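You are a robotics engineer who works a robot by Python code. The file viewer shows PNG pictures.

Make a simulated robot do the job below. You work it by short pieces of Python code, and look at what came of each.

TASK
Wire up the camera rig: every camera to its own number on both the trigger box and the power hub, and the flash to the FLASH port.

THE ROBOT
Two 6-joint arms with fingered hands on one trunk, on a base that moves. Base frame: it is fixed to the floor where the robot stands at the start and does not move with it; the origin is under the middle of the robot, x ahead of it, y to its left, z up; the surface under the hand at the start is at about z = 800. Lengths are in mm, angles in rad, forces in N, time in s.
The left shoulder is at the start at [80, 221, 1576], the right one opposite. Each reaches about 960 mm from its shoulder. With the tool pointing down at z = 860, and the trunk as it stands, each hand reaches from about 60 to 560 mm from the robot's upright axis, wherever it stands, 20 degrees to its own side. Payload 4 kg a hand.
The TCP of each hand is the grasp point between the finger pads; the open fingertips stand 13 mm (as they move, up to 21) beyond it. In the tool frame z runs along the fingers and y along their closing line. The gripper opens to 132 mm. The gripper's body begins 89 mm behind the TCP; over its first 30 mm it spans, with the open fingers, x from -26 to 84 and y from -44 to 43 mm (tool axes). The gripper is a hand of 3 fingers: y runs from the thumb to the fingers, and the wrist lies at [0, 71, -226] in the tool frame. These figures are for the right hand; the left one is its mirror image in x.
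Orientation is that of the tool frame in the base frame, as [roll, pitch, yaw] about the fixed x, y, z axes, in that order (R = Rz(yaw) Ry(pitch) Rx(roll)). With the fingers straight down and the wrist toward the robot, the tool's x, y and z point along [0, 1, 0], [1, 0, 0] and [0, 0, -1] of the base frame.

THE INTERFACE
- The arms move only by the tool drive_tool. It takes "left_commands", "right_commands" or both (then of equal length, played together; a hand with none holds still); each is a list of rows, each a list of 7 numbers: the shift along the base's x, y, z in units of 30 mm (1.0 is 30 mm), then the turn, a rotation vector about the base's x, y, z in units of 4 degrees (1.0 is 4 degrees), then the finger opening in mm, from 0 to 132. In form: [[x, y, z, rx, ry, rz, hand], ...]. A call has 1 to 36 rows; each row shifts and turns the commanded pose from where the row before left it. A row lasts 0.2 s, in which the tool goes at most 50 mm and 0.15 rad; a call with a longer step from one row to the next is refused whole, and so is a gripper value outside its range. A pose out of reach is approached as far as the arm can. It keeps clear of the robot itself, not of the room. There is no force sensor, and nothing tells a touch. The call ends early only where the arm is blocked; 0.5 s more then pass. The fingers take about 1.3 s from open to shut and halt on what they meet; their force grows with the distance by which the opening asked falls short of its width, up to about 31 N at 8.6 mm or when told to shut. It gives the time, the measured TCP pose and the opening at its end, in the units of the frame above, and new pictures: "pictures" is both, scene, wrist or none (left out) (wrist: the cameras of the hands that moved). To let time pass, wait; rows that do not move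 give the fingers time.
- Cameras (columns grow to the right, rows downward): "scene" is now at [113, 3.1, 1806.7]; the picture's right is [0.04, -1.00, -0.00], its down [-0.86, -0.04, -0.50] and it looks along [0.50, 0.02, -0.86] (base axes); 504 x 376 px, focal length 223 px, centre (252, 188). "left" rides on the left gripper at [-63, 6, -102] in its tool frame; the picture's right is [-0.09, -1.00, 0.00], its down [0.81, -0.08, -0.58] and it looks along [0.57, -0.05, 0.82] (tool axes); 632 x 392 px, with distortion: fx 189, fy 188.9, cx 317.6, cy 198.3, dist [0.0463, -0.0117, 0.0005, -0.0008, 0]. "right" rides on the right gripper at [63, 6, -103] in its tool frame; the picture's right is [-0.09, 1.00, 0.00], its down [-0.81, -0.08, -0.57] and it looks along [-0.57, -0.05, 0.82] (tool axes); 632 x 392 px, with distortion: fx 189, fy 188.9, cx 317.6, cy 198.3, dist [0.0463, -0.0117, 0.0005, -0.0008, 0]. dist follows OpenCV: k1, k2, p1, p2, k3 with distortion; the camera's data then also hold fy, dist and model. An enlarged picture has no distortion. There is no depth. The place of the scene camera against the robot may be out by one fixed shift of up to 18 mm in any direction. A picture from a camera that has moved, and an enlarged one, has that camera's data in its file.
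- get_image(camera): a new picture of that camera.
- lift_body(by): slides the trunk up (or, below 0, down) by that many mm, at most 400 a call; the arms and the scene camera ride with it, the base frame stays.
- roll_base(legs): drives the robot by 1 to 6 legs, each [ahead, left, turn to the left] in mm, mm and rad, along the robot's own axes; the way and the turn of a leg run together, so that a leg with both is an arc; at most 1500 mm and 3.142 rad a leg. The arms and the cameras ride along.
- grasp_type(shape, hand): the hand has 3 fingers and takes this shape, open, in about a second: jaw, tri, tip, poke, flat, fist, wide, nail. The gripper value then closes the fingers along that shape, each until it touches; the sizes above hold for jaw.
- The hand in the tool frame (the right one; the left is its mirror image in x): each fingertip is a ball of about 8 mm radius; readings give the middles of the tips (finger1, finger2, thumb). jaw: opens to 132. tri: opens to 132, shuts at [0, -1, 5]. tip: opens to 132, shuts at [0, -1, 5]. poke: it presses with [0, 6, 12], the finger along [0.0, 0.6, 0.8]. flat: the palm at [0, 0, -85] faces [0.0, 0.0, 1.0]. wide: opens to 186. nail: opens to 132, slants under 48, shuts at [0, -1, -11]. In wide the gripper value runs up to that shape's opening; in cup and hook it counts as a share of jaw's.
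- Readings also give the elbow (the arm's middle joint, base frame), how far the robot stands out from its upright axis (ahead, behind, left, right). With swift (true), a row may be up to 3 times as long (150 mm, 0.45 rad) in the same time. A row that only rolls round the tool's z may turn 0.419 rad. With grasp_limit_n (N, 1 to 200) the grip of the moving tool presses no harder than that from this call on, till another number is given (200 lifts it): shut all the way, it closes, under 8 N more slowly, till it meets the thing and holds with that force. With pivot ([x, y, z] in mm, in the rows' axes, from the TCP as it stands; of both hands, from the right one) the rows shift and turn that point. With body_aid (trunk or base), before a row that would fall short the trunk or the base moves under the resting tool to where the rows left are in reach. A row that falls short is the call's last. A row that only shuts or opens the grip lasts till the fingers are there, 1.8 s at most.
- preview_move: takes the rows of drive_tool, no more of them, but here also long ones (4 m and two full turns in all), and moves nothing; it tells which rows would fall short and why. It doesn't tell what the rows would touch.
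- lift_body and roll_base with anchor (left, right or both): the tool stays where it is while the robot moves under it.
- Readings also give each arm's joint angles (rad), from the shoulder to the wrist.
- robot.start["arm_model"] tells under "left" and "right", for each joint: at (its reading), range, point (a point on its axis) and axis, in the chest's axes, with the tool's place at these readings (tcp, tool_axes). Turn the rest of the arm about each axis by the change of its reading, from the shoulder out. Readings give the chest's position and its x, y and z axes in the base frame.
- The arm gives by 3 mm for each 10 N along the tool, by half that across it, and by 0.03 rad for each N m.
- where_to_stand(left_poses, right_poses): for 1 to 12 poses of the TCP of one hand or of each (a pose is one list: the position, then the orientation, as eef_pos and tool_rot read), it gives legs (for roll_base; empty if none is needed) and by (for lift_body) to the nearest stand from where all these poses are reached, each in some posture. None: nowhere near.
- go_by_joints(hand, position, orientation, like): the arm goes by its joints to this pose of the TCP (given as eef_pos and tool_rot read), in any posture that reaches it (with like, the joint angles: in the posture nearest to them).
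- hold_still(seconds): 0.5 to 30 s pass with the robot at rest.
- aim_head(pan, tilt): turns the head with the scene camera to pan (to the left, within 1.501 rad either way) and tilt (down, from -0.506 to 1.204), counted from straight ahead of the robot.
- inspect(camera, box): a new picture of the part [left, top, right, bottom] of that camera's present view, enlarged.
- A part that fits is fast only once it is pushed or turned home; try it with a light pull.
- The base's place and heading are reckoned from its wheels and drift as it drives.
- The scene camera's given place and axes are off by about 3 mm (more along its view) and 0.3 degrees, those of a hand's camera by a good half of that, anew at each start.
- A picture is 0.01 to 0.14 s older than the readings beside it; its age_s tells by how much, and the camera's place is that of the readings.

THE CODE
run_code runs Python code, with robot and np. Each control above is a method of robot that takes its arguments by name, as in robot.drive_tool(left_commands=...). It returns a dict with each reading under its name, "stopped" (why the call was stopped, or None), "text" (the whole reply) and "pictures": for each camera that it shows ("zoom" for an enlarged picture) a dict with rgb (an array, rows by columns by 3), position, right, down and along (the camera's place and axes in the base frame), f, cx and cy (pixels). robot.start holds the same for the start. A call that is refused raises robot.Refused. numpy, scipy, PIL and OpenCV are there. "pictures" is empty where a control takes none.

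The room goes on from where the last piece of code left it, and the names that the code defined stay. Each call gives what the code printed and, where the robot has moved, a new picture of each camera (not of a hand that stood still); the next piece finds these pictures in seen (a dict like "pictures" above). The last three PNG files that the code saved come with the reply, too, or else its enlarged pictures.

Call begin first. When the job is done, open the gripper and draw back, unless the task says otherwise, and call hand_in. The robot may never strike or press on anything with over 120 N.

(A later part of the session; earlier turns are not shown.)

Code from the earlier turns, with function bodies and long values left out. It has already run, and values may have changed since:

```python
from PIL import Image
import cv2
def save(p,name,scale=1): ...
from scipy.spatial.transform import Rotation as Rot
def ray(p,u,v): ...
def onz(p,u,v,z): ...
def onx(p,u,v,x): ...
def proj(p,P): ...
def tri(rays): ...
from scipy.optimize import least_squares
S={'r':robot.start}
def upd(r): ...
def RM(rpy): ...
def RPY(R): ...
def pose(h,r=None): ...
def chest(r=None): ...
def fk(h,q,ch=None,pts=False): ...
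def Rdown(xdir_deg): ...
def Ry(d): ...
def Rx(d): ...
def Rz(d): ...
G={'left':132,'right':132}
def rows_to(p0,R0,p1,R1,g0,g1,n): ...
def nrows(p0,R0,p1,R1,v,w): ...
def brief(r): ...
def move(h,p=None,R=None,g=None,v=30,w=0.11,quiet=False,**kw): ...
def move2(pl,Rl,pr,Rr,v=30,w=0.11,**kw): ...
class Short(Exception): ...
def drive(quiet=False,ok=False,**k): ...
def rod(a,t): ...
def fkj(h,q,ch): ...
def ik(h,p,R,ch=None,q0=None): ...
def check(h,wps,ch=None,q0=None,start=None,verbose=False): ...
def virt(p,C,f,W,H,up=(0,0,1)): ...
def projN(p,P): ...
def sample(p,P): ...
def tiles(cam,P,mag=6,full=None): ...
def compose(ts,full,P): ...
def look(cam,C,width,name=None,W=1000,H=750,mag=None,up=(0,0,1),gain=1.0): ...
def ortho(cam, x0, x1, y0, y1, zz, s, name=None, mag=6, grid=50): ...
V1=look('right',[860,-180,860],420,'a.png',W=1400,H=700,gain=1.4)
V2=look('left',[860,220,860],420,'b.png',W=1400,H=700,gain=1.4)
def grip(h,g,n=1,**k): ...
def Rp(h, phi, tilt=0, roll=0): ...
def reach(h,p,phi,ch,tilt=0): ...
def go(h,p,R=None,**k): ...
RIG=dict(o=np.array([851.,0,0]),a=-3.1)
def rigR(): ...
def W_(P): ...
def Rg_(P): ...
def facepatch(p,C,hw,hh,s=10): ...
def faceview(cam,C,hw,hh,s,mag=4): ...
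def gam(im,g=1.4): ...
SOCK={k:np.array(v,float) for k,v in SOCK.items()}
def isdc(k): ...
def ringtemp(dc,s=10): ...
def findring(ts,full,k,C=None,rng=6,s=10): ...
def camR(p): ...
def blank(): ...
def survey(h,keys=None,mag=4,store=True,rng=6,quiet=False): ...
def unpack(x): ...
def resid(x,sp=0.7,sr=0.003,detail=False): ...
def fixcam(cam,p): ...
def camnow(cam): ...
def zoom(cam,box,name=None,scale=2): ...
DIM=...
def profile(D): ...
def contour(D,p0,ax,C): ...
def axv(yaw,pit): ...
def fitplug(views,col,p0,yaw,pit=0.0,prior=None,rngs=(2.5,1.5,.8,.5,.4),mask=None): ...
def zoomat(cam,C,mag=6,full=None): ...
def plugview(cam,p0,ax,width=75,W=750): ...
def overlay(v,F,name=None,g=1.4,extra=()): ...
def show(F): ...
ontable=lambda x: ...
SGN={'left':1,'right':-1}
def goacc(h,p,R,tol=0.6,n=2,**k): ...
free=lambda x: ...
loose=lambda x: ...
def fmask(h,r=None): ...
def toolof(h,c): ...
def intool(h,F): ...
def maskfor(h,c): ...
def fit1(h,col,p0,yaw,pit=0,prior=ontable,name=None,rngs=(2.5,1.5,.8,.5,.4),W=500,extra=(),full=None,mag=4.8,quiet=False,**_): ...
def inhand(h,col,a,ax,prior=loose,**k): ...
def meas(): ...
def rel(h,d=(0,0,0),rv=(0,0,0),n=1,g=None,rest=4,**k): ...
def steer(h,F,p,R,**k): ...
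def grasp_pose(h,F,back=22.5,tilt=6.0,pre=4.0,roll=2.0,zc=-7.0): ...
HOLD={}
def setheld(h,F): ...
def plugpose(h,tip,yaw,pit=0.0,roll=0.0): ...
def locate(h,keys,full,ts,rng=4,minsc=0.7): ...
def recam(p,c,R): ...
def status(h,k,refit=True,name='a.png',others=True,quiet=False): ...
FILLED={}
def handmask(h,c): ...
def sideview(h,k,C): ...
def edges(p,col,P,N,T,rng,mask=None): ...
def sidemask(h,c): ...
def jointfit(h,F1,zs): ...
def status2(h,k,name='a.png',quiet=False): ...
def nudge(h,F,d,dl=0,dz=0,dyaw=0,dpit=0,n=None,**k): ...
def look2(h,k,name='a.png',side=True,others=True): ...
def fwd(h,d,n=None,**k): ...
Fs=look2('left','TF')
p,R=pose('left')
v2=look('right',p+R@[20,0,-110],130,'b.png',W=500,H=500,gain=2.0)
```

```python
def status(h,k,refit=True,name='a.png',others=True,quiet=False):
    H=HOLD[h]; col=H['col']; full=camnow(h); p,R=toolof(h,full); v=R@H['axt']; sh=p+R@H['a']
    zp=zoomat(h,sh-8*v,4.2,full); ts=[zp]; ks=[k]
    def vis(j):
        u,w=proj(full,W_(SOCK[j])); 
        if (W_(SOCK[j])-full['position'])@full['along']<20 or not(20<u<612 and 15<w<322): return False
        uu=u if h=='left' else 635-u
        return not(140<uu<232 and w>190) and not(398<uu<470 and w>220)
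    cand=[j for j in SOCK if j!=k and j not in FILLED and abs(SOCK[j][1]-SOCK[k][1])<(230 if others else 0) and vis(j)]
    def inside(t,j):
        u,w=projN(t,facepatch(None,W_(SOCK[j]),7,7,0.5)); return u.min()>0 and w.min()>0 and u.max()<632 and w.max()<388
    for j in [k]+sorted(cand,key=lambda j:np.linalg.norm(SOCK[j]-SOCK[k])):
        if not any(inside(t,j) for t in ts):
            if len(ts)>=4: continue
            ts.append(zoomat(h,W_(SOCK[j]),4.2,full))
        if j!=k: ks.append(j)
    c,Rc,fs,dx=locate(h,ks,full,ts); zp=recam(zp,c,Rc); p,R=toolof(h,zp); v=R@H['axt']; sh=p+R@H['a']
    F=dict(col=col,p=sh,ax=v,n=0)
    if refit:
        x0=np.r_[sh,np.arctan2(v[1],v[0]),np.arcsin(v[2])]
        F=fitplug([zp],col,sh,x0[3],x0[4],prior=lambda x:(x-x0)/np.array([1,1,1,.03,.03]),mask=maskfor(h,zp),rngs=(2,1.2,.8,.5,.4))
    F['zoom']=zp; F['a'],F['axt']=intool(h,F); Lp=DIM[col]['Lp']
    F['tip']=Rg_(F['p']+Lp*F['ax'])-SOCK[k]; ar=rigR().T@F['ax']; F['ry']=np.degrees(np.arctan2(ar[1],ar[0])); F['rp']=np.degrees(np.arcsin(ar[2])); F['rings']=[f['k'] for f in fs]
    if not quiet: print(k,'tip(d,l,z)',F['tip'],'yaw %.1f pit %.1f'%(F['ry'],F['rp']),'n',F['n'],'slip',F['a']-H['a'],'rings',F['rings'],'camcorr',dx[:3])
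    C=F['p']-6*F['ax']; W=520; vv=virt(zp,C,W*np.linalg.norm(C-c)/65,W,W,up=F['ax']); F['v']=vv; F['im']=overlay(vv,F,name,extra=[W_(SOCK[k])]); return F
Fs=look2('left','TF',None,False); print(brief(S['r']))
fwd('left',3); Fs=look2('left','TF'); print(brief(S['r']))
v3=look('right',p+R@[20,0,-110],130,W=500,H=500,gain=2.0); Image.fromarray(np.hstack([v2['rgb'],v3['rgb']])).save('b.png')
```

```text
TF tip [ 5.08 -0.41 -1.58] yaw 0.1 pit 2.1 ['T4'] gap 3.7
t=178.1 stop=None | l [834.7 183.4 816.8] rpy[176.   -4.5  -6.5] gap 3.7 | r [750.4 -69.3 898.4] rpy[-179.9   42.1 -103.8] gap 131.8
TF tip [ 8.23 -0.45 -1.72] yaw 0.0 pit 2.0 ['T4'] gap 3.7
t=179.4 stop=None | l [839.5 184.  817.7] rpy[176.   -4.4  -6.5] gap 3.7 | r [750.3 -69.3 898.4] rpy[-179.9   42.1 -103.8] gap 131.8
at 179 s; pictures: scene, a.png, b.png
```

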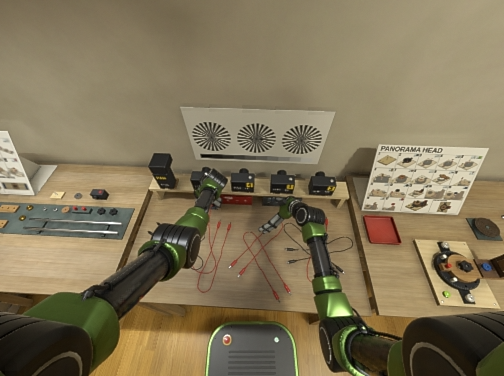

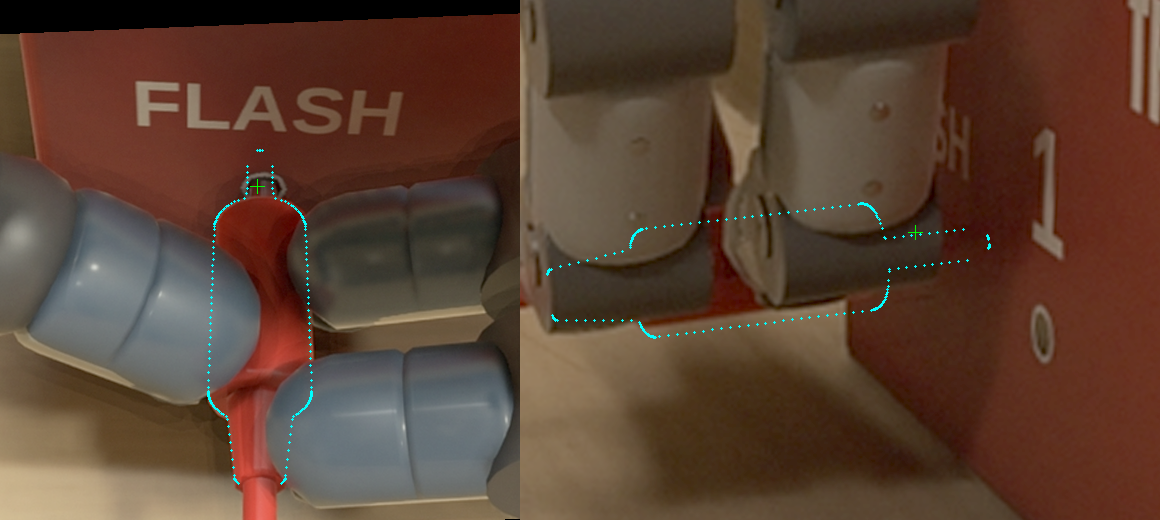

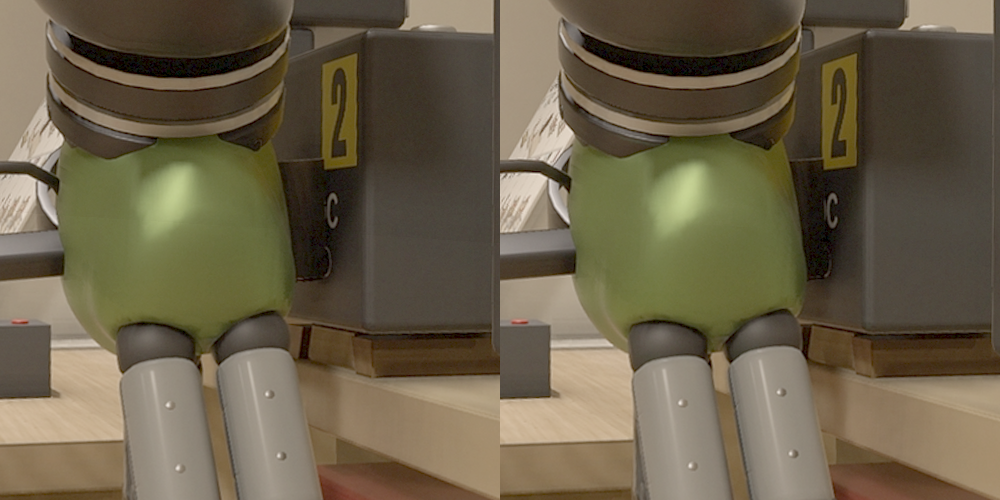

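```python
fwd('left',3); Fs=look2('left','TF',None,False); a=Fs['im']; print(brief(S['r']))
fwd('left',3); Fs=look2('left','TF',None); print(brief(S['r']))
Image.fromarray(np.hstack([a,Fs['im']])).save('a.png')
```

```text
TF tip [ 8.85 -0.86 -2.07] yaw 0.2 pit 1.9 ['T4'] gap 3.7
t=180.7 stop=None | l [839.1 183.8 816.9] rpy[176.   -4.4  -6.4] gap 3.7 | r [749.1 -69.2 897.6] rpy[-179.9   42.1 -103.8] gap 131.8
TF tip [10.05  1.01 -1.27] yaw 0.1 pit 1.8 ['T4'] gap 3.9
t=182.0 stop=None | l [840.6 183.4 815.4] rpy[176.   -4.3  -6.4] gap 3.9 | r [748.9 -69.2 897.8] rpy[-179.9   42.1 -103.8] gap 131.8
at 182 s; pictures: scene, a.png
```

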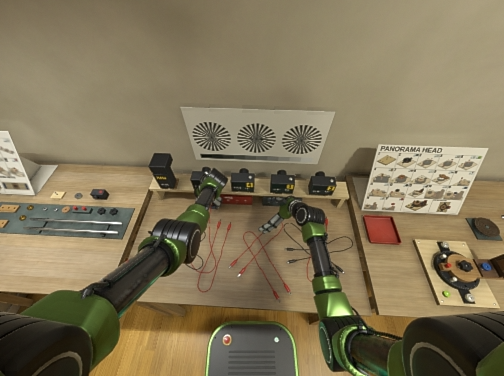

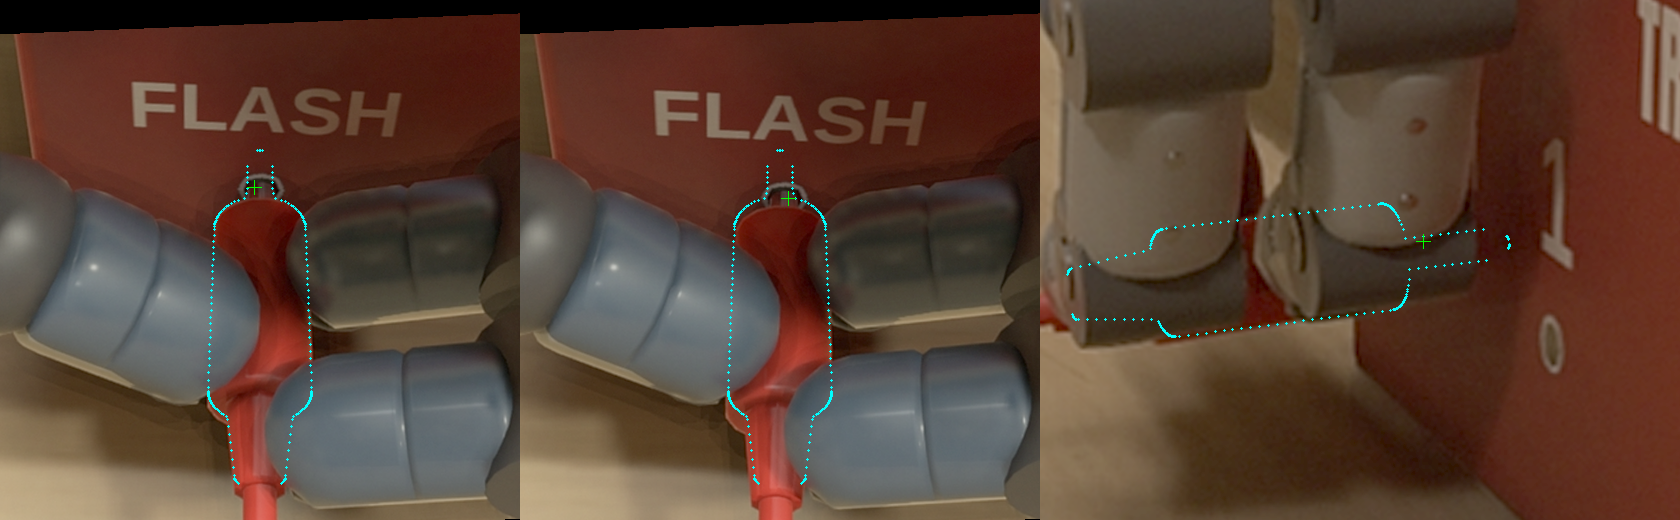

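```python
LAB={}
def labgeom(k):
    if k=='TF': return np.array([0,0,13.]),17,5.5
    if k[0] in 'TP': return np.array([0,0,14.5]),7,8
    return np.array([0,0,13.]),(17 if k[1]=='S' else 11),6
def hp(im,s):
    g=im[...,1:].astype(np.float32).mean(-1); return cv2.GaussianBlur(g,(0,0),0.25*s)-cv2.GaussianBlur(g,(0,0),1.5*s)
for V,h,ks in ((V2,'left',['TF','T1','T2','T3','T4','2S','2D','FS','4S']),(V1,'right',['P1','P2','P3','P4','1S','1D','3S','3D'])):
    fs=[f for f in (findring([V],V,k,rng=9) for k in ks) if f and f['sc']>0.6]; R0=camR(V); c0=V['position']
    def res(x):
        R=Rot.from_rotvec(x[3:]).as_matrix()@R0; r=[]
        for f in fs:
            q=R.T@(W_(SOCK[f['k']])-c0-x[:3]); n=np.linalg.norm(q); r+=list((q/n-f['dc'])*n)
        return np.array(r)
    s=least_squares(res,np.zeros(6)); print([f['k'] for f in fs],s.x,abs(s.fun).max())
    Vc=recam(V,c0+s.x[:3],Rot.from_rotvec(s.x[3:]).as_matrix()@R0)
    for k in ks:
        o,hw,hh=labgeom(k); LAB[k]=sample(Vc,facepatch(None,W_(SOCK[k]+o),hw,hh,6))[0]
for k in ('4S','FS','3S'): LAB[k]=LAB['2S']
for k in ('4D','3D'): LAB[k]=LAB['2D']
sheet=np.zeros((100,1500,3),np.uint8); x=0
for k in ['TF','T1','T2','T3','T4','P1','P2','P3','P4','2S','2D']: a=LAB[k]; sheet[:a.shape[0],x:x+a.shape[1]]=a; x+=a.shape[1]+5
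Image.fromarray(sheet).save('b.png')
def findlabel(ts,k,rng=4,s=6):
    o,hw,hh=labgeom(k); C=W_(SOCK[k]+o); P=facepatch(None,C,hw+rng,hh+rng,s); best=None
    for t in ts:
        u,v=projN(t,P); H,W=t['rgb'].shape[:2]; m=min(u.min(),v.min(),W-u.max(),H-v.max())
        if best is None or m>best[0]: best=(m,t)
    if best[0]<-25: return None
    t=best[1]; im,ok=sample(t,P); T=hp(LAB[k],s); c=cv2.matchTemplate(hp(im,s),T,cv2.TM_CCOEFF_NORMED); _,sc,_,(x,y)=cv2.minMaxLoc(c)
    if not(0<x<c.shape[1]-1 and 0<y<c.shape[0]-1): return None
    dx=.5*(c[y,x-1]-c[y,x+1])/(c[y,x-1]-2*c[y,x]+c[y,x+1]); dy=.5*(c[y-1,x]-c[y+1,x])/(c[y-1,x]-2*c[y,x]+c[y+1,x])
    u=(x+dx)/s-rng; w=(y+dy)/s-rng; Q=C-u*rigR()[:,1]-w*np.array([0,0,1.]); d=Q-t['position']; d/=np.linalg.norm(d)
    return dict(k=k.lower(),sc=sc-0.1,P=SOCK[k]+o,dc=np.array([d@t['right'],d@t['down'],d@t['along']]),sig=0.08,off=(-u,-w))
def locate(h,keys,full,ts,rng=4,minsc=0.7,sp=0.7,sr=0.0015):
    fs=[f for f in (findring(ts,full,k,rng=rng) for k in keys if k not in FILLED) if f and f['sc']>minsc]
    for f in fs: f['P']=SOCK[f['k']]; f['sig']=0.04
    fs+=[f for f in (findlabel(ts,k,rng=rng) for k in keys) if f and f['sc']>0.72]
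    c0=np.array(full['position']);R0=camR(full)
    def res(x,fs):
        R=Rot.from_rotvec(x[3:]).as_matrix()@R0; r=list(x[:3]/sp)+list(x[3:]/sr)
        for f in fs:
            q=R.T@(W_(f['P'])-c0-x[:3]); n=np.linalg.norm(q); r+=list((q/n-f['dc'])*n/f['sig'])
        return np.array(r)
    while True:
        s=least_squares(res,np.zeros(6),args=(fs,),method='lm'); e=np.linalg.norm(s.fun[6:].reshape(-1,3),axis=1) if fs else np.zeros(1)
        if e.max()<3.5 or len(fs)<=1: break
        fs.pop(int(np.argmax(e)) if len(fs)>3 else int(np.argmin([f['sc'] for f in fs])))
    return c0+s.x[:3],Rot.from_rotvec(s.x[3:]).as_matrix()@R0,fs,s.x
def status(h,k,refit=True,name='a.png',others=True,quiet=False):
    H=HOLD[h]; col=H['col']; full=camnow(h); p,R=toolof(h,full); v=R@H['axt']; sh=p+R@H['a']
    zp=zoomat(h,sh-3*v,3.6,full); ts=[zp]; ks=[k]
    def vis(j):
        u,w=proj(full,W_(SOCK[j]+[0,0,8])); 
        if (W_(SOCK[j])-full['position'])@full['along']<20 or not(20<u<612 and 15<w<322): return False
        uu=u if h=='left' else 635-u
        return not(140<uu<232 and w>190) and not(398<uu<470 and w>220)
    cand=[j for j in SOCK if j!=k and abs(SOCK[j][1]-SOCK[k][1])<(230 if others else 0) and vis(j)]
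    def inside(t,j):
        u,w=projN(t,facepatch(None,W_(SOCK[j]+[0,0,8]),9,14,0.5)); return u.min()>0 and w.min()>0 and u.max()<632 and w.max()<388
    for j in [k]+sorted(cand,key=lambda j:np.linalg.norm(SOCK[j]-SOCK[k])):
        if not any(inside(t,j) for t in ts):
            if len(ts)>=4: continue
            ts.append(zoomat(h,W_(SOCK[j]+[0,0,8]),3.6,full))
        if j!=k: ks.append(j)
    c,Rc,fs,dx=locate(h,ks,full,ts); zp=recam(zp,c,Rc); p,R=toolof(h,zp); v=R@H['axt']; sh=p+R@H['a']
    F=dict(col=col,p=sh,ax=v,n=0)
    if refit:
        zp=recam(zoomat(h,sh-12*v,4.8,full),c,Rc); x0=np.r_[sh,np.arctan2(v[1],v[0]),np.arcsin(v[2])]
        F=fitplug([zp],col,sh,x0[3],x0[4],prior=lambda x:(x-x0)/np.array([1,1,1,.03,.03]),mask=maskfor(h,zp),rngs=(2,1.2,.8,.5,.4))
    F['zoom']=zp; F['a'],F['axt']=intool(h,F); Lp=DIM[col]['Lp']
    F['tip']=Rg_(F['p']+Lp*F['ax'])-SOCK[k]; ar=rigR().T@F['ax']; F['ry']=np.degrees(np.arctan2(ar[1],ar[0])); F['rp']=np.degrees(np.arcsin(ar[2])); F['rings']=' '.join(f['k'] for f in fs)
    if not quiet: print(k,'tip(d,l,z)',F['tip'],'yaw %.1f pit %.1f'%(F['ry'],F['rp']),'n',F['n'],'slip',F['a']-H['a'],'rings',F['rings'],'camcorr',dx[:3])
    C=F['p']-8*F['ax']; W=520; vv=virt(recam(ts[0],c,Rc),C,W*np.linalg.norm(C-c)/65,W,W,up=F['ax']); F['v']=vv; F['im']=overlay(vv,F,name,extra=[W_(SOCK[k])]); return F
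Fs=look2('left','TF',None,False)
fwd('left',-3.5); Fs=look2('left','TF')
```

```text
['TF', 'T1', 'T2', 'T3', 'T4', '2S', '2D', 'FS', '4S'] [-4.63 -0.46  0.28  0.    0.   -0.  ] 0.05857003543995632
['P1', 'P2', 'P3', 'P4', '1S', '1D', '3S', '3D'] [-4.78 -0.01  2.04  0.   -0.   -0.  ] 0.03873547429766774
TF tip [10.18  0.53 -1.39] yaw 0.1 pit 1.9 T3 T4 tf t3 t4 gap 3.9
TF tip [10.11  0.39 -1.05] yaw 0.1 pit 2.0 T3 T4 tf t3 t4 gap 3.9
at 183 s; pictures: scene, b.png, a.png
```

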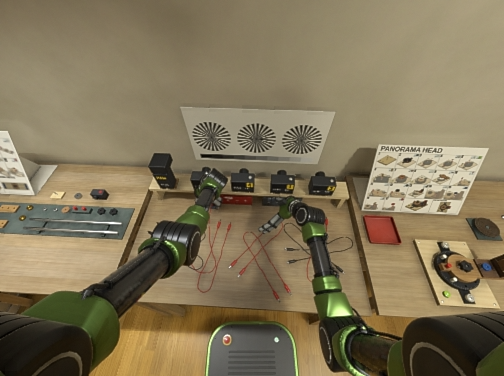

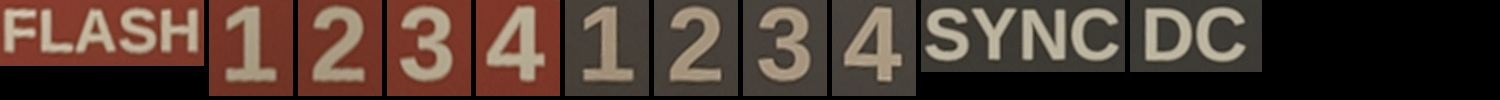

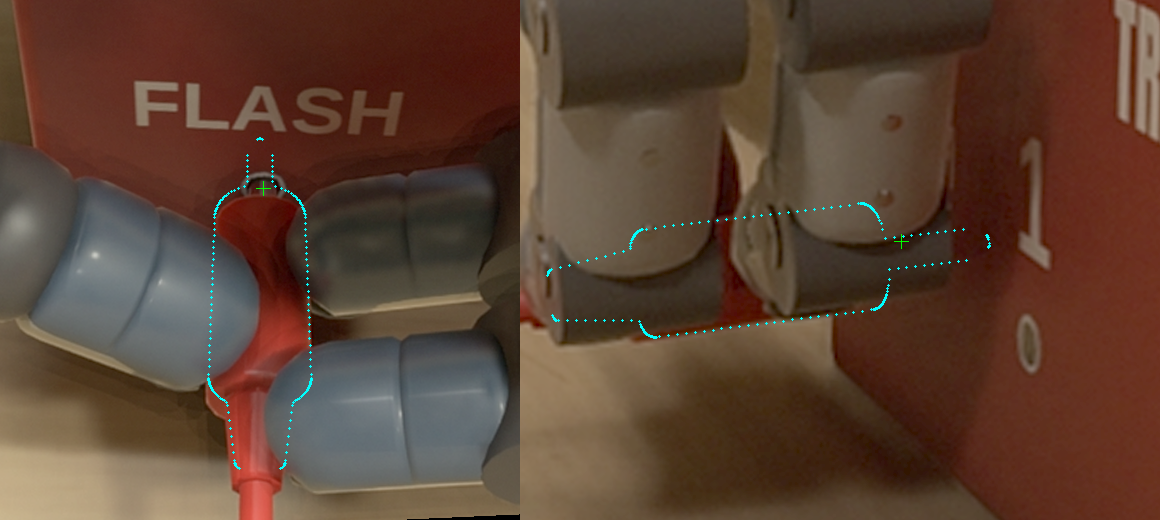

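```python
fwd('left',-2.5); rel('left',rigR()@[0,-0.5,2.5],n=2); Fs=look2('left','TF')
```

```text
TF tip [9.71 0.34 1.3 ] yaw 0.2 pit 2.1 T3 T4 tf t3 gap 3.4
at 186 s; pictures: scene, a.png
```

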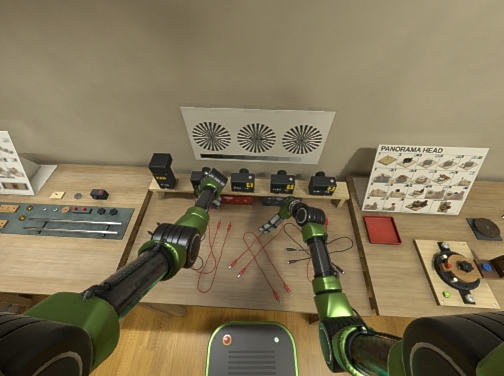

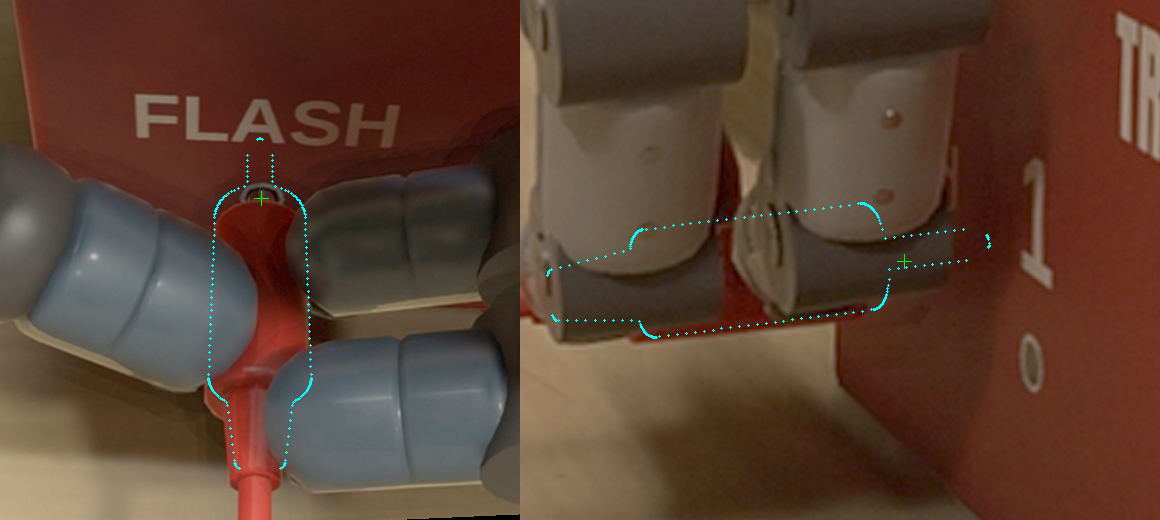

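```python
fwd('left',3); Fs=look2('left','TF'); 
fwd('left',3); Fs=look2('left','TF','b.png')
```

```text
TF tip [10.18  0.23  1.  ] yaw 0.2 pit 2.1 T3 T4 tf t3 t4 gap 3.4
TF tip [11.68 -0.07  0.5 ] yaw 0.1 pit 2.0 T3 T4 tf t3 t4 gap 3.2
at 188 s; pictures: scene, a.png, b.png
```

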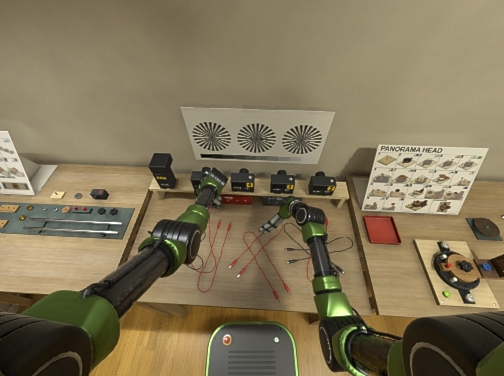

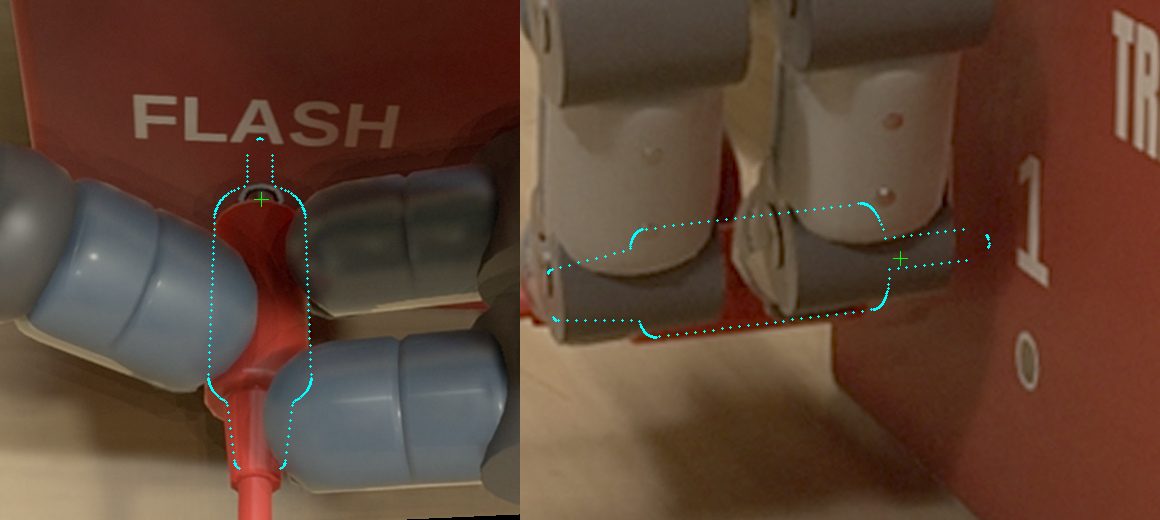

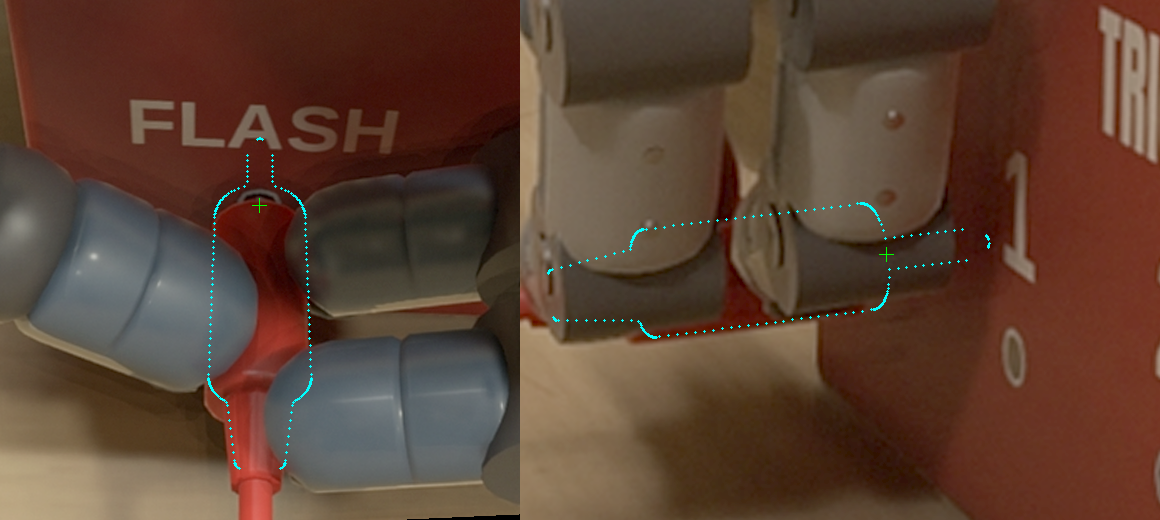

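```python
rel('left',rigR()@[2.5,0,0.5],n=2); Fs=look2('left','TF'); print(brief(S['r']),S['r']['left_fingertips'])
v3=look('right',p+R@[20,0,-110],160,'b.png',W=500,H=500,gain=2.0)
```

```text
TF tip [15.16 -0.12  1.16] yaw 0.2 pit 2.0 T3 T4 tf t3 t4 gap 3.2
t=189.7 stop=None | l [844.3 181.5 819.4] rpy[175.8  -4.4  -6.4] gap 3.2 | r [749.1 -69.4 898.6] rpy[-179.8   42.1 -103.6] gap 131.8 [[-11.9, 8.7, -10.9], [12.2, 10.0, -9.4], [0.8, -9.6, -13.9]]
at 190 s; pictures: scene, left, a.png, b.png
```

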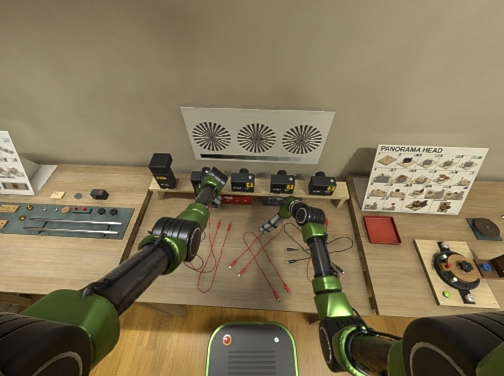

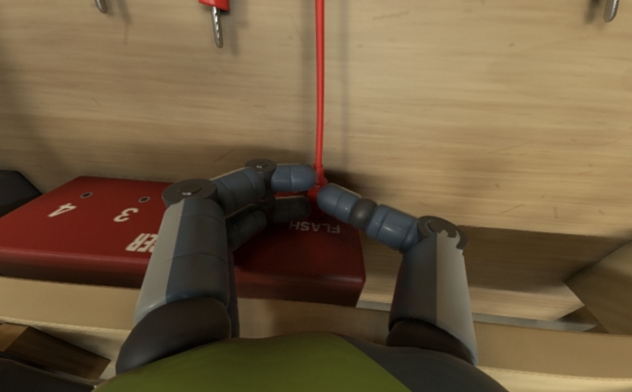

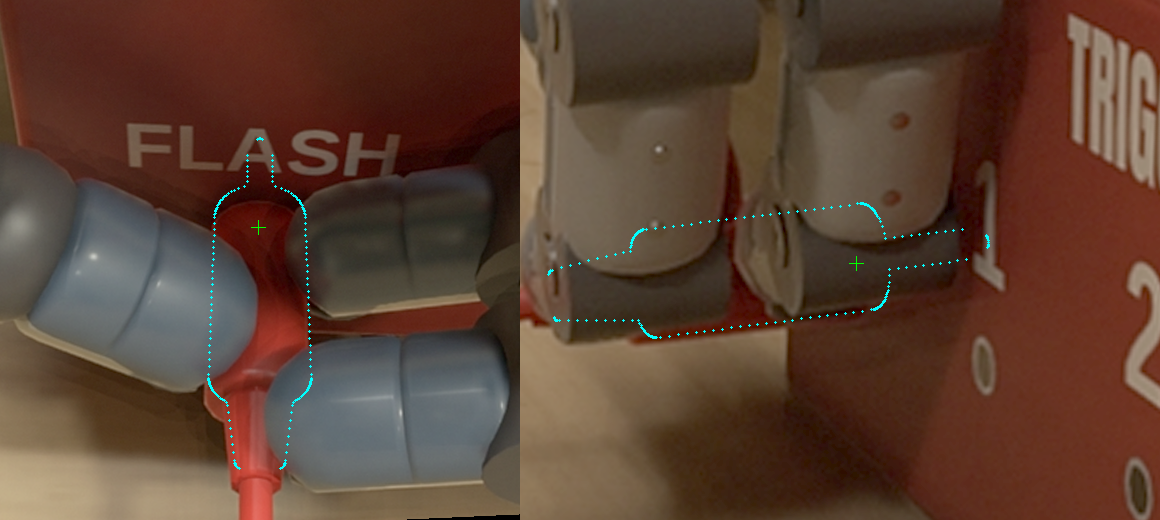

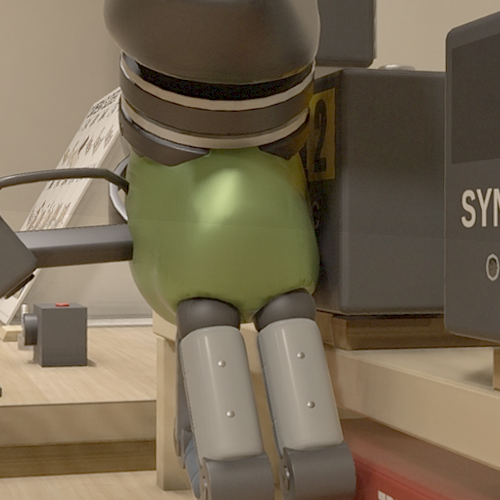

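```python
fwd('left',1); Fs=look2('left','TF',None,False)
fwd('left',-4.5); Fs=look2('left','TF',None,False)
grip('left',22,3); rel('left',rigR()@[-6,0,6],n=2); rel('left',rigR()@[-14,0,14],n=3)
FILLED['TF']='A'
def seated(h,k,col,name='a.png',side=True):
    full=camnow(h); S0=W_(SOCK[k]); n=rigR()[:,0]; ts=[zoomat(h,S0-8*n,3.6,full)]; ks=[k]
    for j in sorted(SOCK,key=lambda j:np.linalg.norm(SOCK[j]-SOCK[k]))[1:6]:
        u,w=proj(full,W_(SOCK[j]))
        if 20<u<612 and 15<w<322 and np.linalg.norm(SOCK[j]-SOCK[k])<130:
            ks.append(j); u,w=proj(ts[-1],W_(SOCK[j]))
            if not(50<u<580 and 70<w<320) and len(ts)<3: ts.append(zoomat(h,W_(SOCK[j]+[0,0,8]),3.6,full))
    c,Rc,fs,dx=locate(h,ks,full,ts); zp=recam(zoomat(h,S0-18*n,4.8,full),c,Rc)
    def pr(x):
        q=Rg_(x[:3])-SOCK[k]; return np.array([q[1]/0.2,q[2]/0.15,(x[3]-np.radians(RIG['a']))/0.03,x[4]/0.03])
    best=None
    for d0 in (0,2,4.5):
        F=fitplug([zp],col,S0-d0*n,np.radians(RIG['a']),0,prior=pr,mask=maskfor(h,zp),rngs=(1.5,1,.6,.4))
        if best is None or F['n']>best['n']: best=F
    F=best; F['zoom']=zp; F['gap']=-(Rg_(F['p'])-SOCK[k])[0]; print(k,'shoulder',Rg_(F['p'])-SOCK[k],'yaw %.1f pit %.1f'%(F['yaw']-RIG['a'],F['pit']),'n',F['n'],' '.join(f['k'] for f in fs))
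    C=S0-14*n; F['im']=overlay(virt(zp,C,520*np.linalg.norm(C-c)/65,520,520,up=n),F,extra=[S0])
    if side:
        zs,rk,dx=sideview(h,k,C); cs=np.array(zs['position']); vs=virt(zs,C,640*np.linalg.norm(C-cs)/70,640,520); F['im']=np.hstack([F['im'],overlay(vs,dict(col=col,p=S0,ax=n),extra=[S0],g=1.7)])
    if name: Image.fromarray(F['im']).save(name)
    return F
Fz=seated('left','TF','red')
```

```text
TF tip [15.82 -0.16  0.99] yaw 0.2 pit 2.1 T3 T4 tf t3 t4 gap 3.2
TF tip [15.74 -0.65  1.83] yaw 0.2 pit 2.3 T3 T4 tf t3 t4 gap 3.4
TF shoulder [ 0.46 -0.19  0.18] yaw 1.0 pit 0.9 n 175 tf
at 198 s; pictures: scene, left, a.png
```

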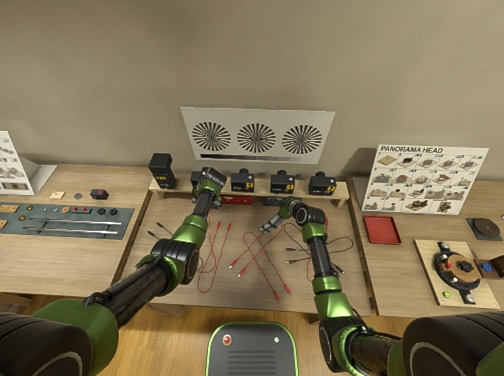

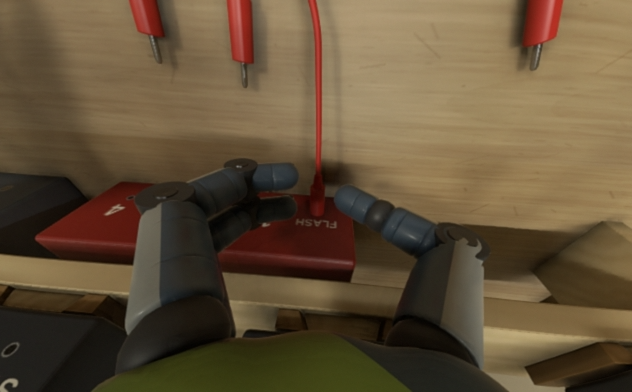

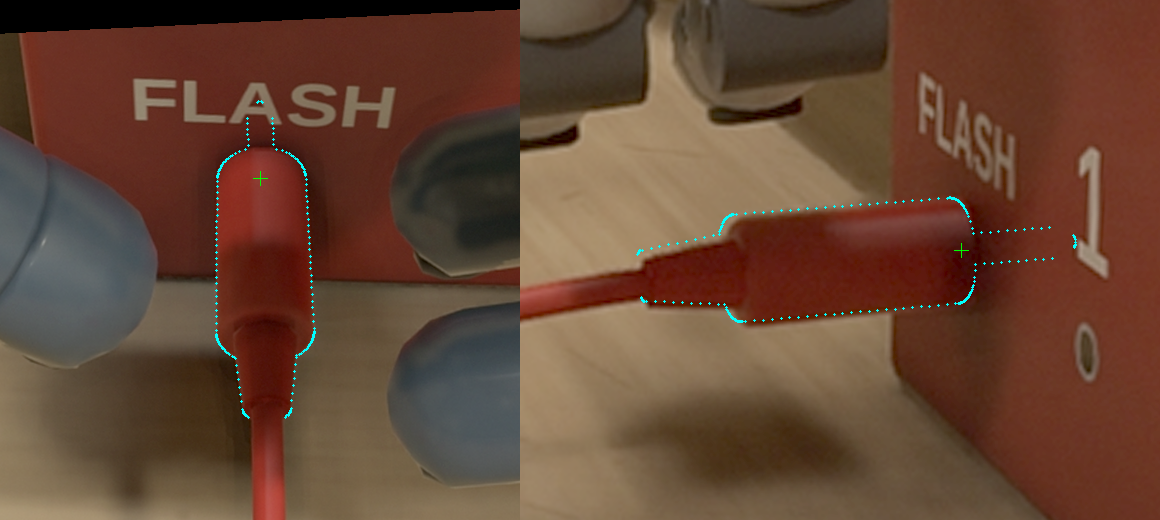

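```python
def path(h,wps,**k):
    c=check(h,wps)
    if c['err']>1 or c['marg']<0.02: print('path bad',c); check(h,wps,verbose=True); raise Short()
    for p,R in wps: r=move(h,p,R,quiet=True,**k)
    return r
def heading(h):
    v=pose(h)[1][:,0]*SGN[h]; a=np.degrees(np.arctan2(v[1],v[0]))
    if h=='left' and a<-95: a+=360
    if h=='right' and a>95: a-=360
    return a
def unw(h,a):
    a=(a+180)%360-180
    if h=='left' and a<-95: a+=360
    if h=='right' and a>95: a-=360
    return a
def transit(h,p,R,z=None,tilt=None,yaw=None):
    """waypoints: up, across (turning the right way round), down"""
    p0,R0=pose(h); p=np.array(p,float); z=max(p0[2],p[2]) if z is None else z; a0=heading(h); v=R[:,0]*SGN[h]; a1=unw(h,np.degrees(np.arctan2(v[1],v[0])))
    A0=Rz(-a0)@R0; A1=Rz(-a1)@R; rv=Rot.from_matrix(A1@A0.T).as_rotvec(); w=[]
    if z>p0[2]+2: w.append((np.r_[p0[:2],z],R0))
    n=max(1,int(np.ceil(abs(a1-a0)/60)))
    for i in range(1,n+1):
        t=i/n; w.append((np.r_[p0[:2]+(p[:2]-p0[:2])*t,z],Rz(a0+(a1-a0)*t)@Rot.from_rotvec(rv*t).as_matrix()@A0))
    if z>p[2]+2: w.append((p,R))
    return w
def findplug(h,col,p0,yaw,wide=6,name=None,prior=ontable):
    p0=np.array([p0[0],p0[1],805.85]); ax=axv(np.radians(yaw),0); z_=zoomat(h,p0-13*ax,3.5); m=maskfor(h,z_); best=None; lat=np.cross([0,0,1],ax)
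    for da in np.arange(-wide,wide+.1,3):
        for dl in np.arange(-wide,wide+.1,3):
            P,N,T=contour(DIM[col],p0+da*ax+dl*lat,ax,np.array(z_['position'])) if best is None else (P0+(da+wide)*ax+(dl+wide)*lat,N,T)
            if best is None: P0=P
            off,w=edges(z_,col,P[::3],N[::3],T[::3],1.6); sc=w.sum()
            best=(best or [])+[(sc,da,dl)]
    out=None
    for sc,da,dl in sorted(best,reverse=True)[:3]:
        F=fitplug([z_],col,p0+da*ax+dl*lat,np.radians(yaw),0,prior=prior,mask=m,rngs=(2.5,2,1.2,.7,.4))
        if out is None or F['n']>out['n']: out=F
    return fit1(h,col,out['p'],out['yaw'],out['pit'],prior=prior,name=name,rngs=(1.2,.8,.5,.4))
def hover(h,col,p0,yaw,z=None,dz=35,wide=6,name='a.png',**gp):
    if S['r'][h+'_shape']!='nail': upd(robot.grasp_type(shape='nail',hand=h))
    G[h]=24
    F=dict(p=np.array([p0[0],p0[1],805.85]),yaw=unw(h,yaw),x=[0,0,0,np.radians(yaw),0]); p,R=grasp_pose(h,F,**gp)
    path(h,transit(h,p+[0,0,dz],R,z)); rel(h)
    return findplug(h,col,p0,yaw,wide,name)
def pick(h,F,name='a.png',zc=-7.5,forces=(10,16),prior=None,**gp):
    col=F['col']; prior=prior or free
    p,R=grasp_pose(h,F,zc=zc,**gp); steer(h,F,p+[0,0,14],R,n=3)
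    F=fit1(h,col,F['p'],F['yaw'],prior=ontable,quiet=True); p,R=grasp_pose(h,F,zc=zc,**gp); steer(h,F,p+[0,0,5],R,n=2)
    F=fit1(h,col,F['p'],F['yaw'],prior=prior,quiet=True); print('above',F['a'],F['p'],F['n']); assert F['n']>90
    p,R=grasp_pose(h,F,zc=zc,**gp); steer(h,F,p,R,n=2)
    F=fit1(h,col,F['p'],F['yaw'],prior=prior,quiet=True); print('down',F['a'],F['n'],'zmid %.1f'%(F['a'][2]-F['axt'][2]*F['a'][0]/SGN[h]))
    grip(h,0,1,grasp_limit_n=5); grip(h,0,3)
    rel(h,[0,0,10],n=2); gaps=[S['r'][h+'_finger_gap']]
    for f in forces: gaps.append(grip(h,0,5,grasp_limit_n=f)[h+'_finger_gap'])
    rel(h,[0,0,16],n=2); print('gaps',gaps)
    Fb=inhand(h,col,F['a'],F['axt']); setheld(h,Fb); Image.fromarray(np.hstack([F['im'],Fb['im']])).save(name); return Fb
rel('left',rigR()@[-40,0,25],n=4)
F=hover('left','red',[754,300.5],23,z=870)
```

```text
red shoulder [756.91 295.67 805.67] yaw 23.1 pit -0.1 n 201/202 sd [0.07 0.03 0.09] {0: (50, -0.0), 1: (46, -0.07), 2: (50, -0.08), 3: (14, -0.03), 4: (6, -0.05), 5: (16, -0.02), 6: (19, -0.02)}
at 204 s; pictures: scene, left, a.png
```

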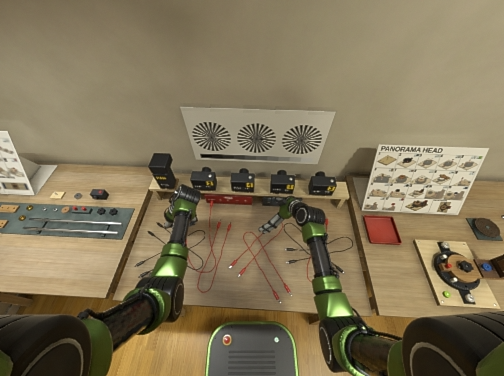

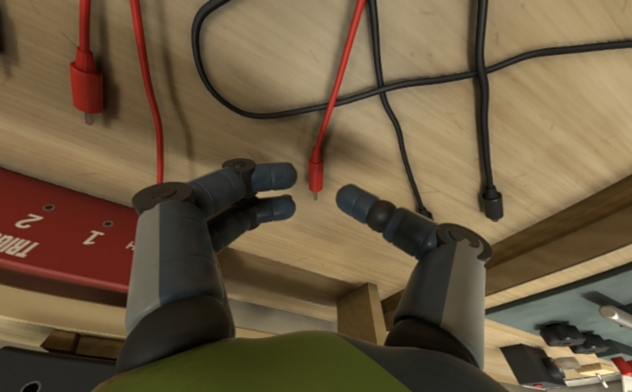

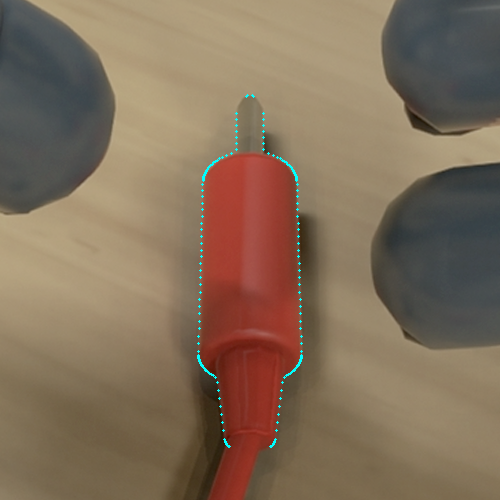

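```python
Fb=pick('left',F,back=23)
v=look('right',W_(SOCK['FS']+[0,0,50]),260,'b.png',W=600,H=500,gain=1.8)
```

```text
above [22.76 -3.05  1.83] [756.95 295.04 804.46] 180
down [23.06 -2.32 -2.97] 173 zmid -5.4
gaps [4.3, 4.2, 4.2]
  in tool [22.97 -1.32 -1.52] yaw -4.1 dip 6.8 tip [35.94 -2.24  0.04] n 75 | world [757.48 295.19 827.98] 22.5 -1.0
at 215 s; pictures: scene, left, a.png, b.png
```

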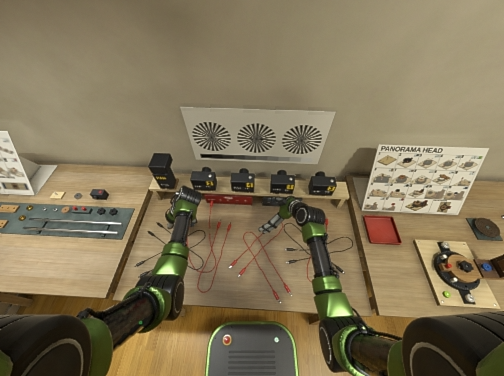

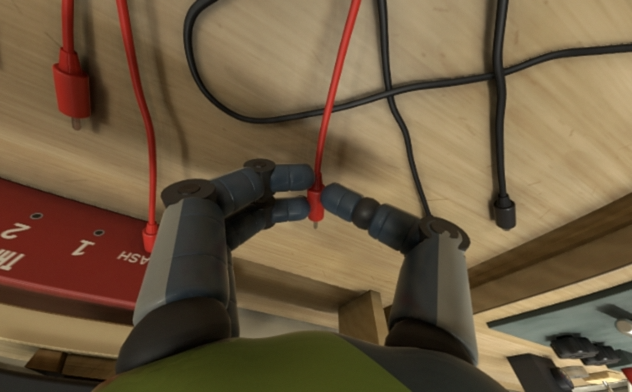

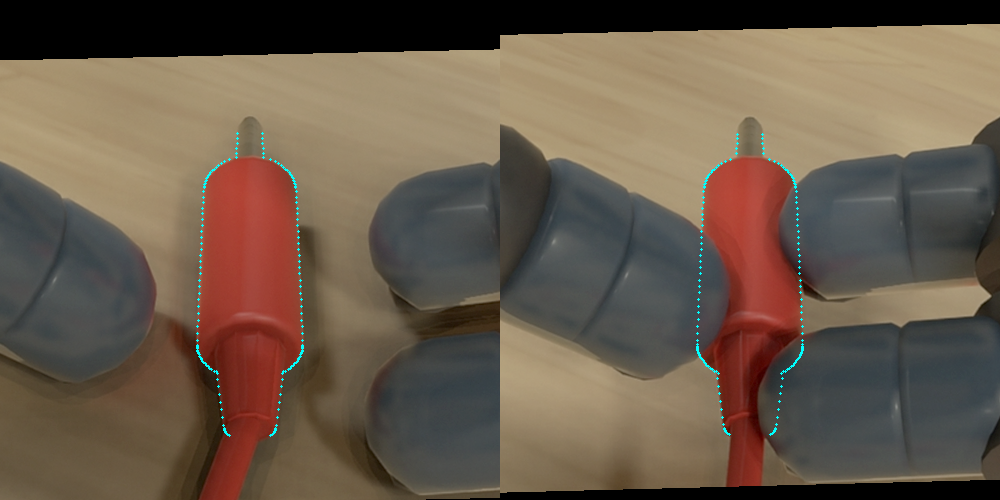

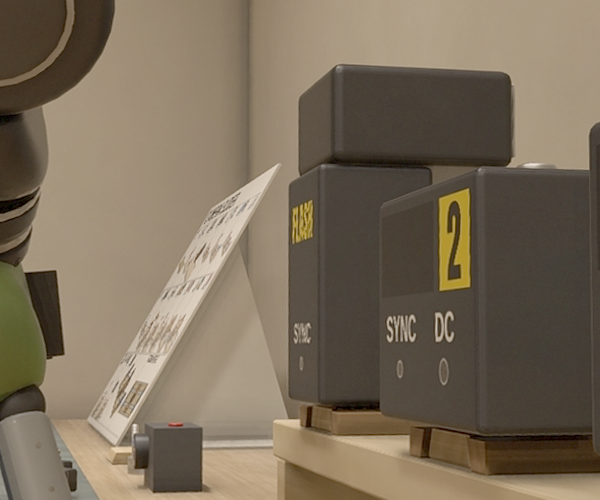

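```python
def sidepose(o,l,z,d=-108,phi=78,tilt=42):
    sg=1 if o=='right' else -1
    return W_([d,l,z]),Rp(o,sg*phi+RIG['a'],tilt)
def carry(h,k,z=None,roll=3,pit=0,d=-14,v=14):
    p1,R=plugpose(h,W_(SOCK[k]+[-50,0,6]),RIG['a'],pit,roll); p2,_=plugpose(h,W_(SOCK[k]+[d,0,0]),RIG['a'],pit,roll)
    path(h,transit(h,p1,R,z),v=v,w=0.07); path(h,[(p2,R)],v=8); rel(h)
w=[sidepose('right',90,950)]; print(check('right',w,verbose=True))
p0,R0=pose('left'); move('left',p0+[-10,0,30],v=10,quiet=True)
carry('left','FS')
path('right',w); rel('right')
Fs=status2('left','FS')
```

```text
[750.2   96.56 950.  ] [-0.46  0.13  0.    1.58 -0.07 -0.74 -2.1 ] 0.0 0.9
{'q': array([-0.46,  0.13,  0.  ,  1.58, -0.07, -0.74, -2.1 ]), 'marg': np.float64(0.332), 'err': np.float64(0.0), 'minw': np.float64(0.69)}
FS tip(d,l,z) [-14.62  -0.08  -0.41] yaw -0.5 pit -3.9 n 15 side 16 | mono [-15.48   0.09   0.72] 0.1 | slip [0.86 0.06 0.33] rings FS 2S 2D fs 2d tf 7
at 228 s; pictures: scene, right, left, a.png
```

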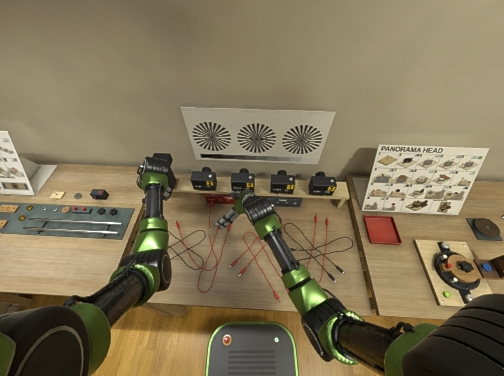

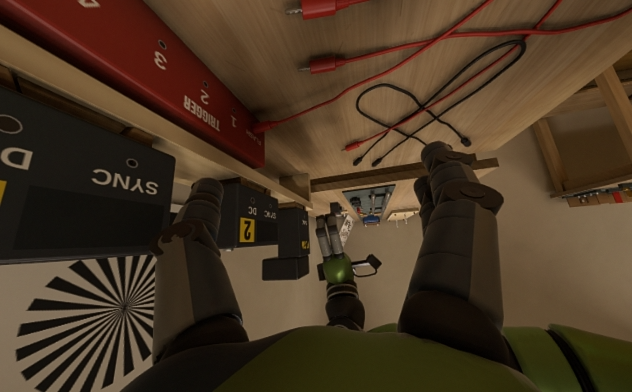

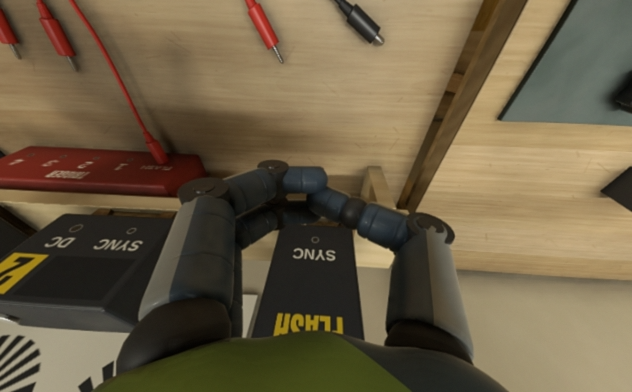

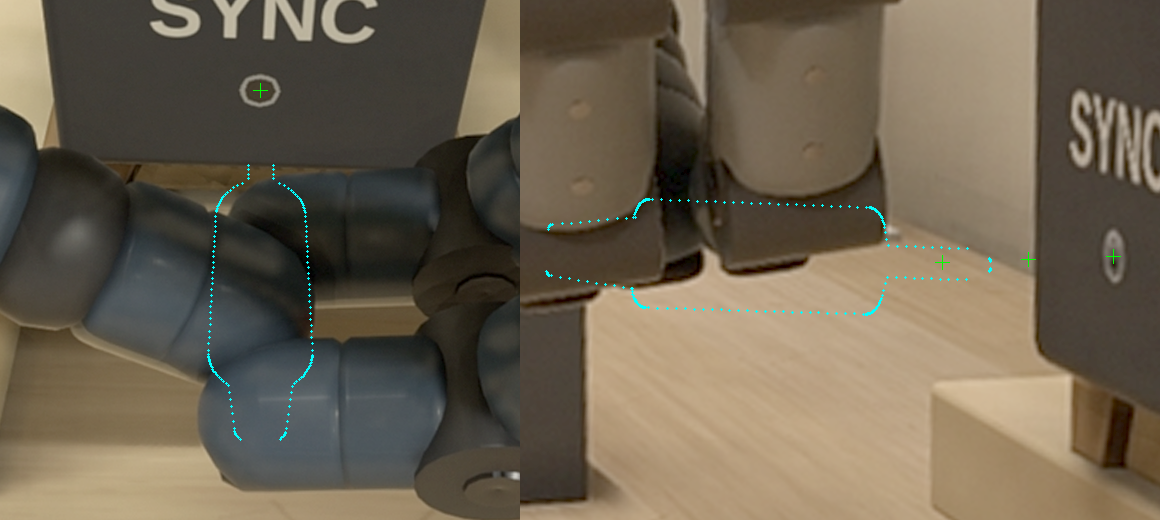

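```python
rel('left',rigR()@[-60,0,0],n=3,g=10)
w=[([740,290,935],Rp('left',-40,10)),([735,260,935],Rp('left',-80,8))]; print(check('left',w,verbose=True)); 
path('right',[([740,70,925],Rp('right',80,45))]); path('left',w); rel('left'); rel('right')
p,R=pose('left'); print(S['r']['left_finger_gap'],S['r']['left_fingertips'],R.T@(camnow('right')['position']-p))
v=look('right',p+R@[0,0,-15],110,W=1400,H=800,gain=1.9,up=-R[:,2])
for yy in range(-50,51,10):
    for zz in range(-40,11,10):
        u,w=proj(v,p+R@[12 if yy>0 else 0,yy,zz]); cv2.drawMarker(v['rgb'],(int(u),int(w)),(0,255,255) if yy or zz else (255,0,0),cv2.MARKER_CROSS,7,1)
save(v,'a.png')
```

```text
[740. 290. 935.] [ 0.1   0.08  0.    1.75 -0.39 -1.23 -2.29] 0.0 0.71
[735. 260. 935.] [ 0.15  0.08  0.    1.76  0.09 -1.14 -3.07] 0.0 -0.06
{'q': array([ 0.15,  0.08,  0.  ,  1.76,  0.09, -1.14, -3.07]), 'marg': np.float64(-0.065), 'err': np.float64(0.0), 'minw': np.float64(1.13)}
path bad {'q': array([ 0.15,  0.08,  0.  ,  1.76,  0.09, -1.14, -3.07]), 'marg': np.float64(-0.065), 'err': np.float64(0.0), 'minw': np.float64(1.13)}
[740. 290. 935.] [ 0.1   0.08  0.    1.75 -0.39 -1.23 -2.29] 0.0 0.71
[735. 260. 935.] [ 0.15  0.08  0.    1.76  0.09 -1.14 -3.07] 0.0 -0.07
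Traceback (most recent call last):
  File "code53", line 4, in <module>
    path('right',[([740,70,925],Rp('right',80,45))]); path('left',w); rel('left'); rel('right')
                                                      ~~~~^^^^^^^^^^
  File "code50", line 4, in path
    if c['err']>1 or c['marg']<0.02: print('path bad',c); check(h,wps,verbose=True); raise Short()
                                                                                     ^^^^^^^^^^^^^
Short
at 233 s; pictures: scene, right, left
```

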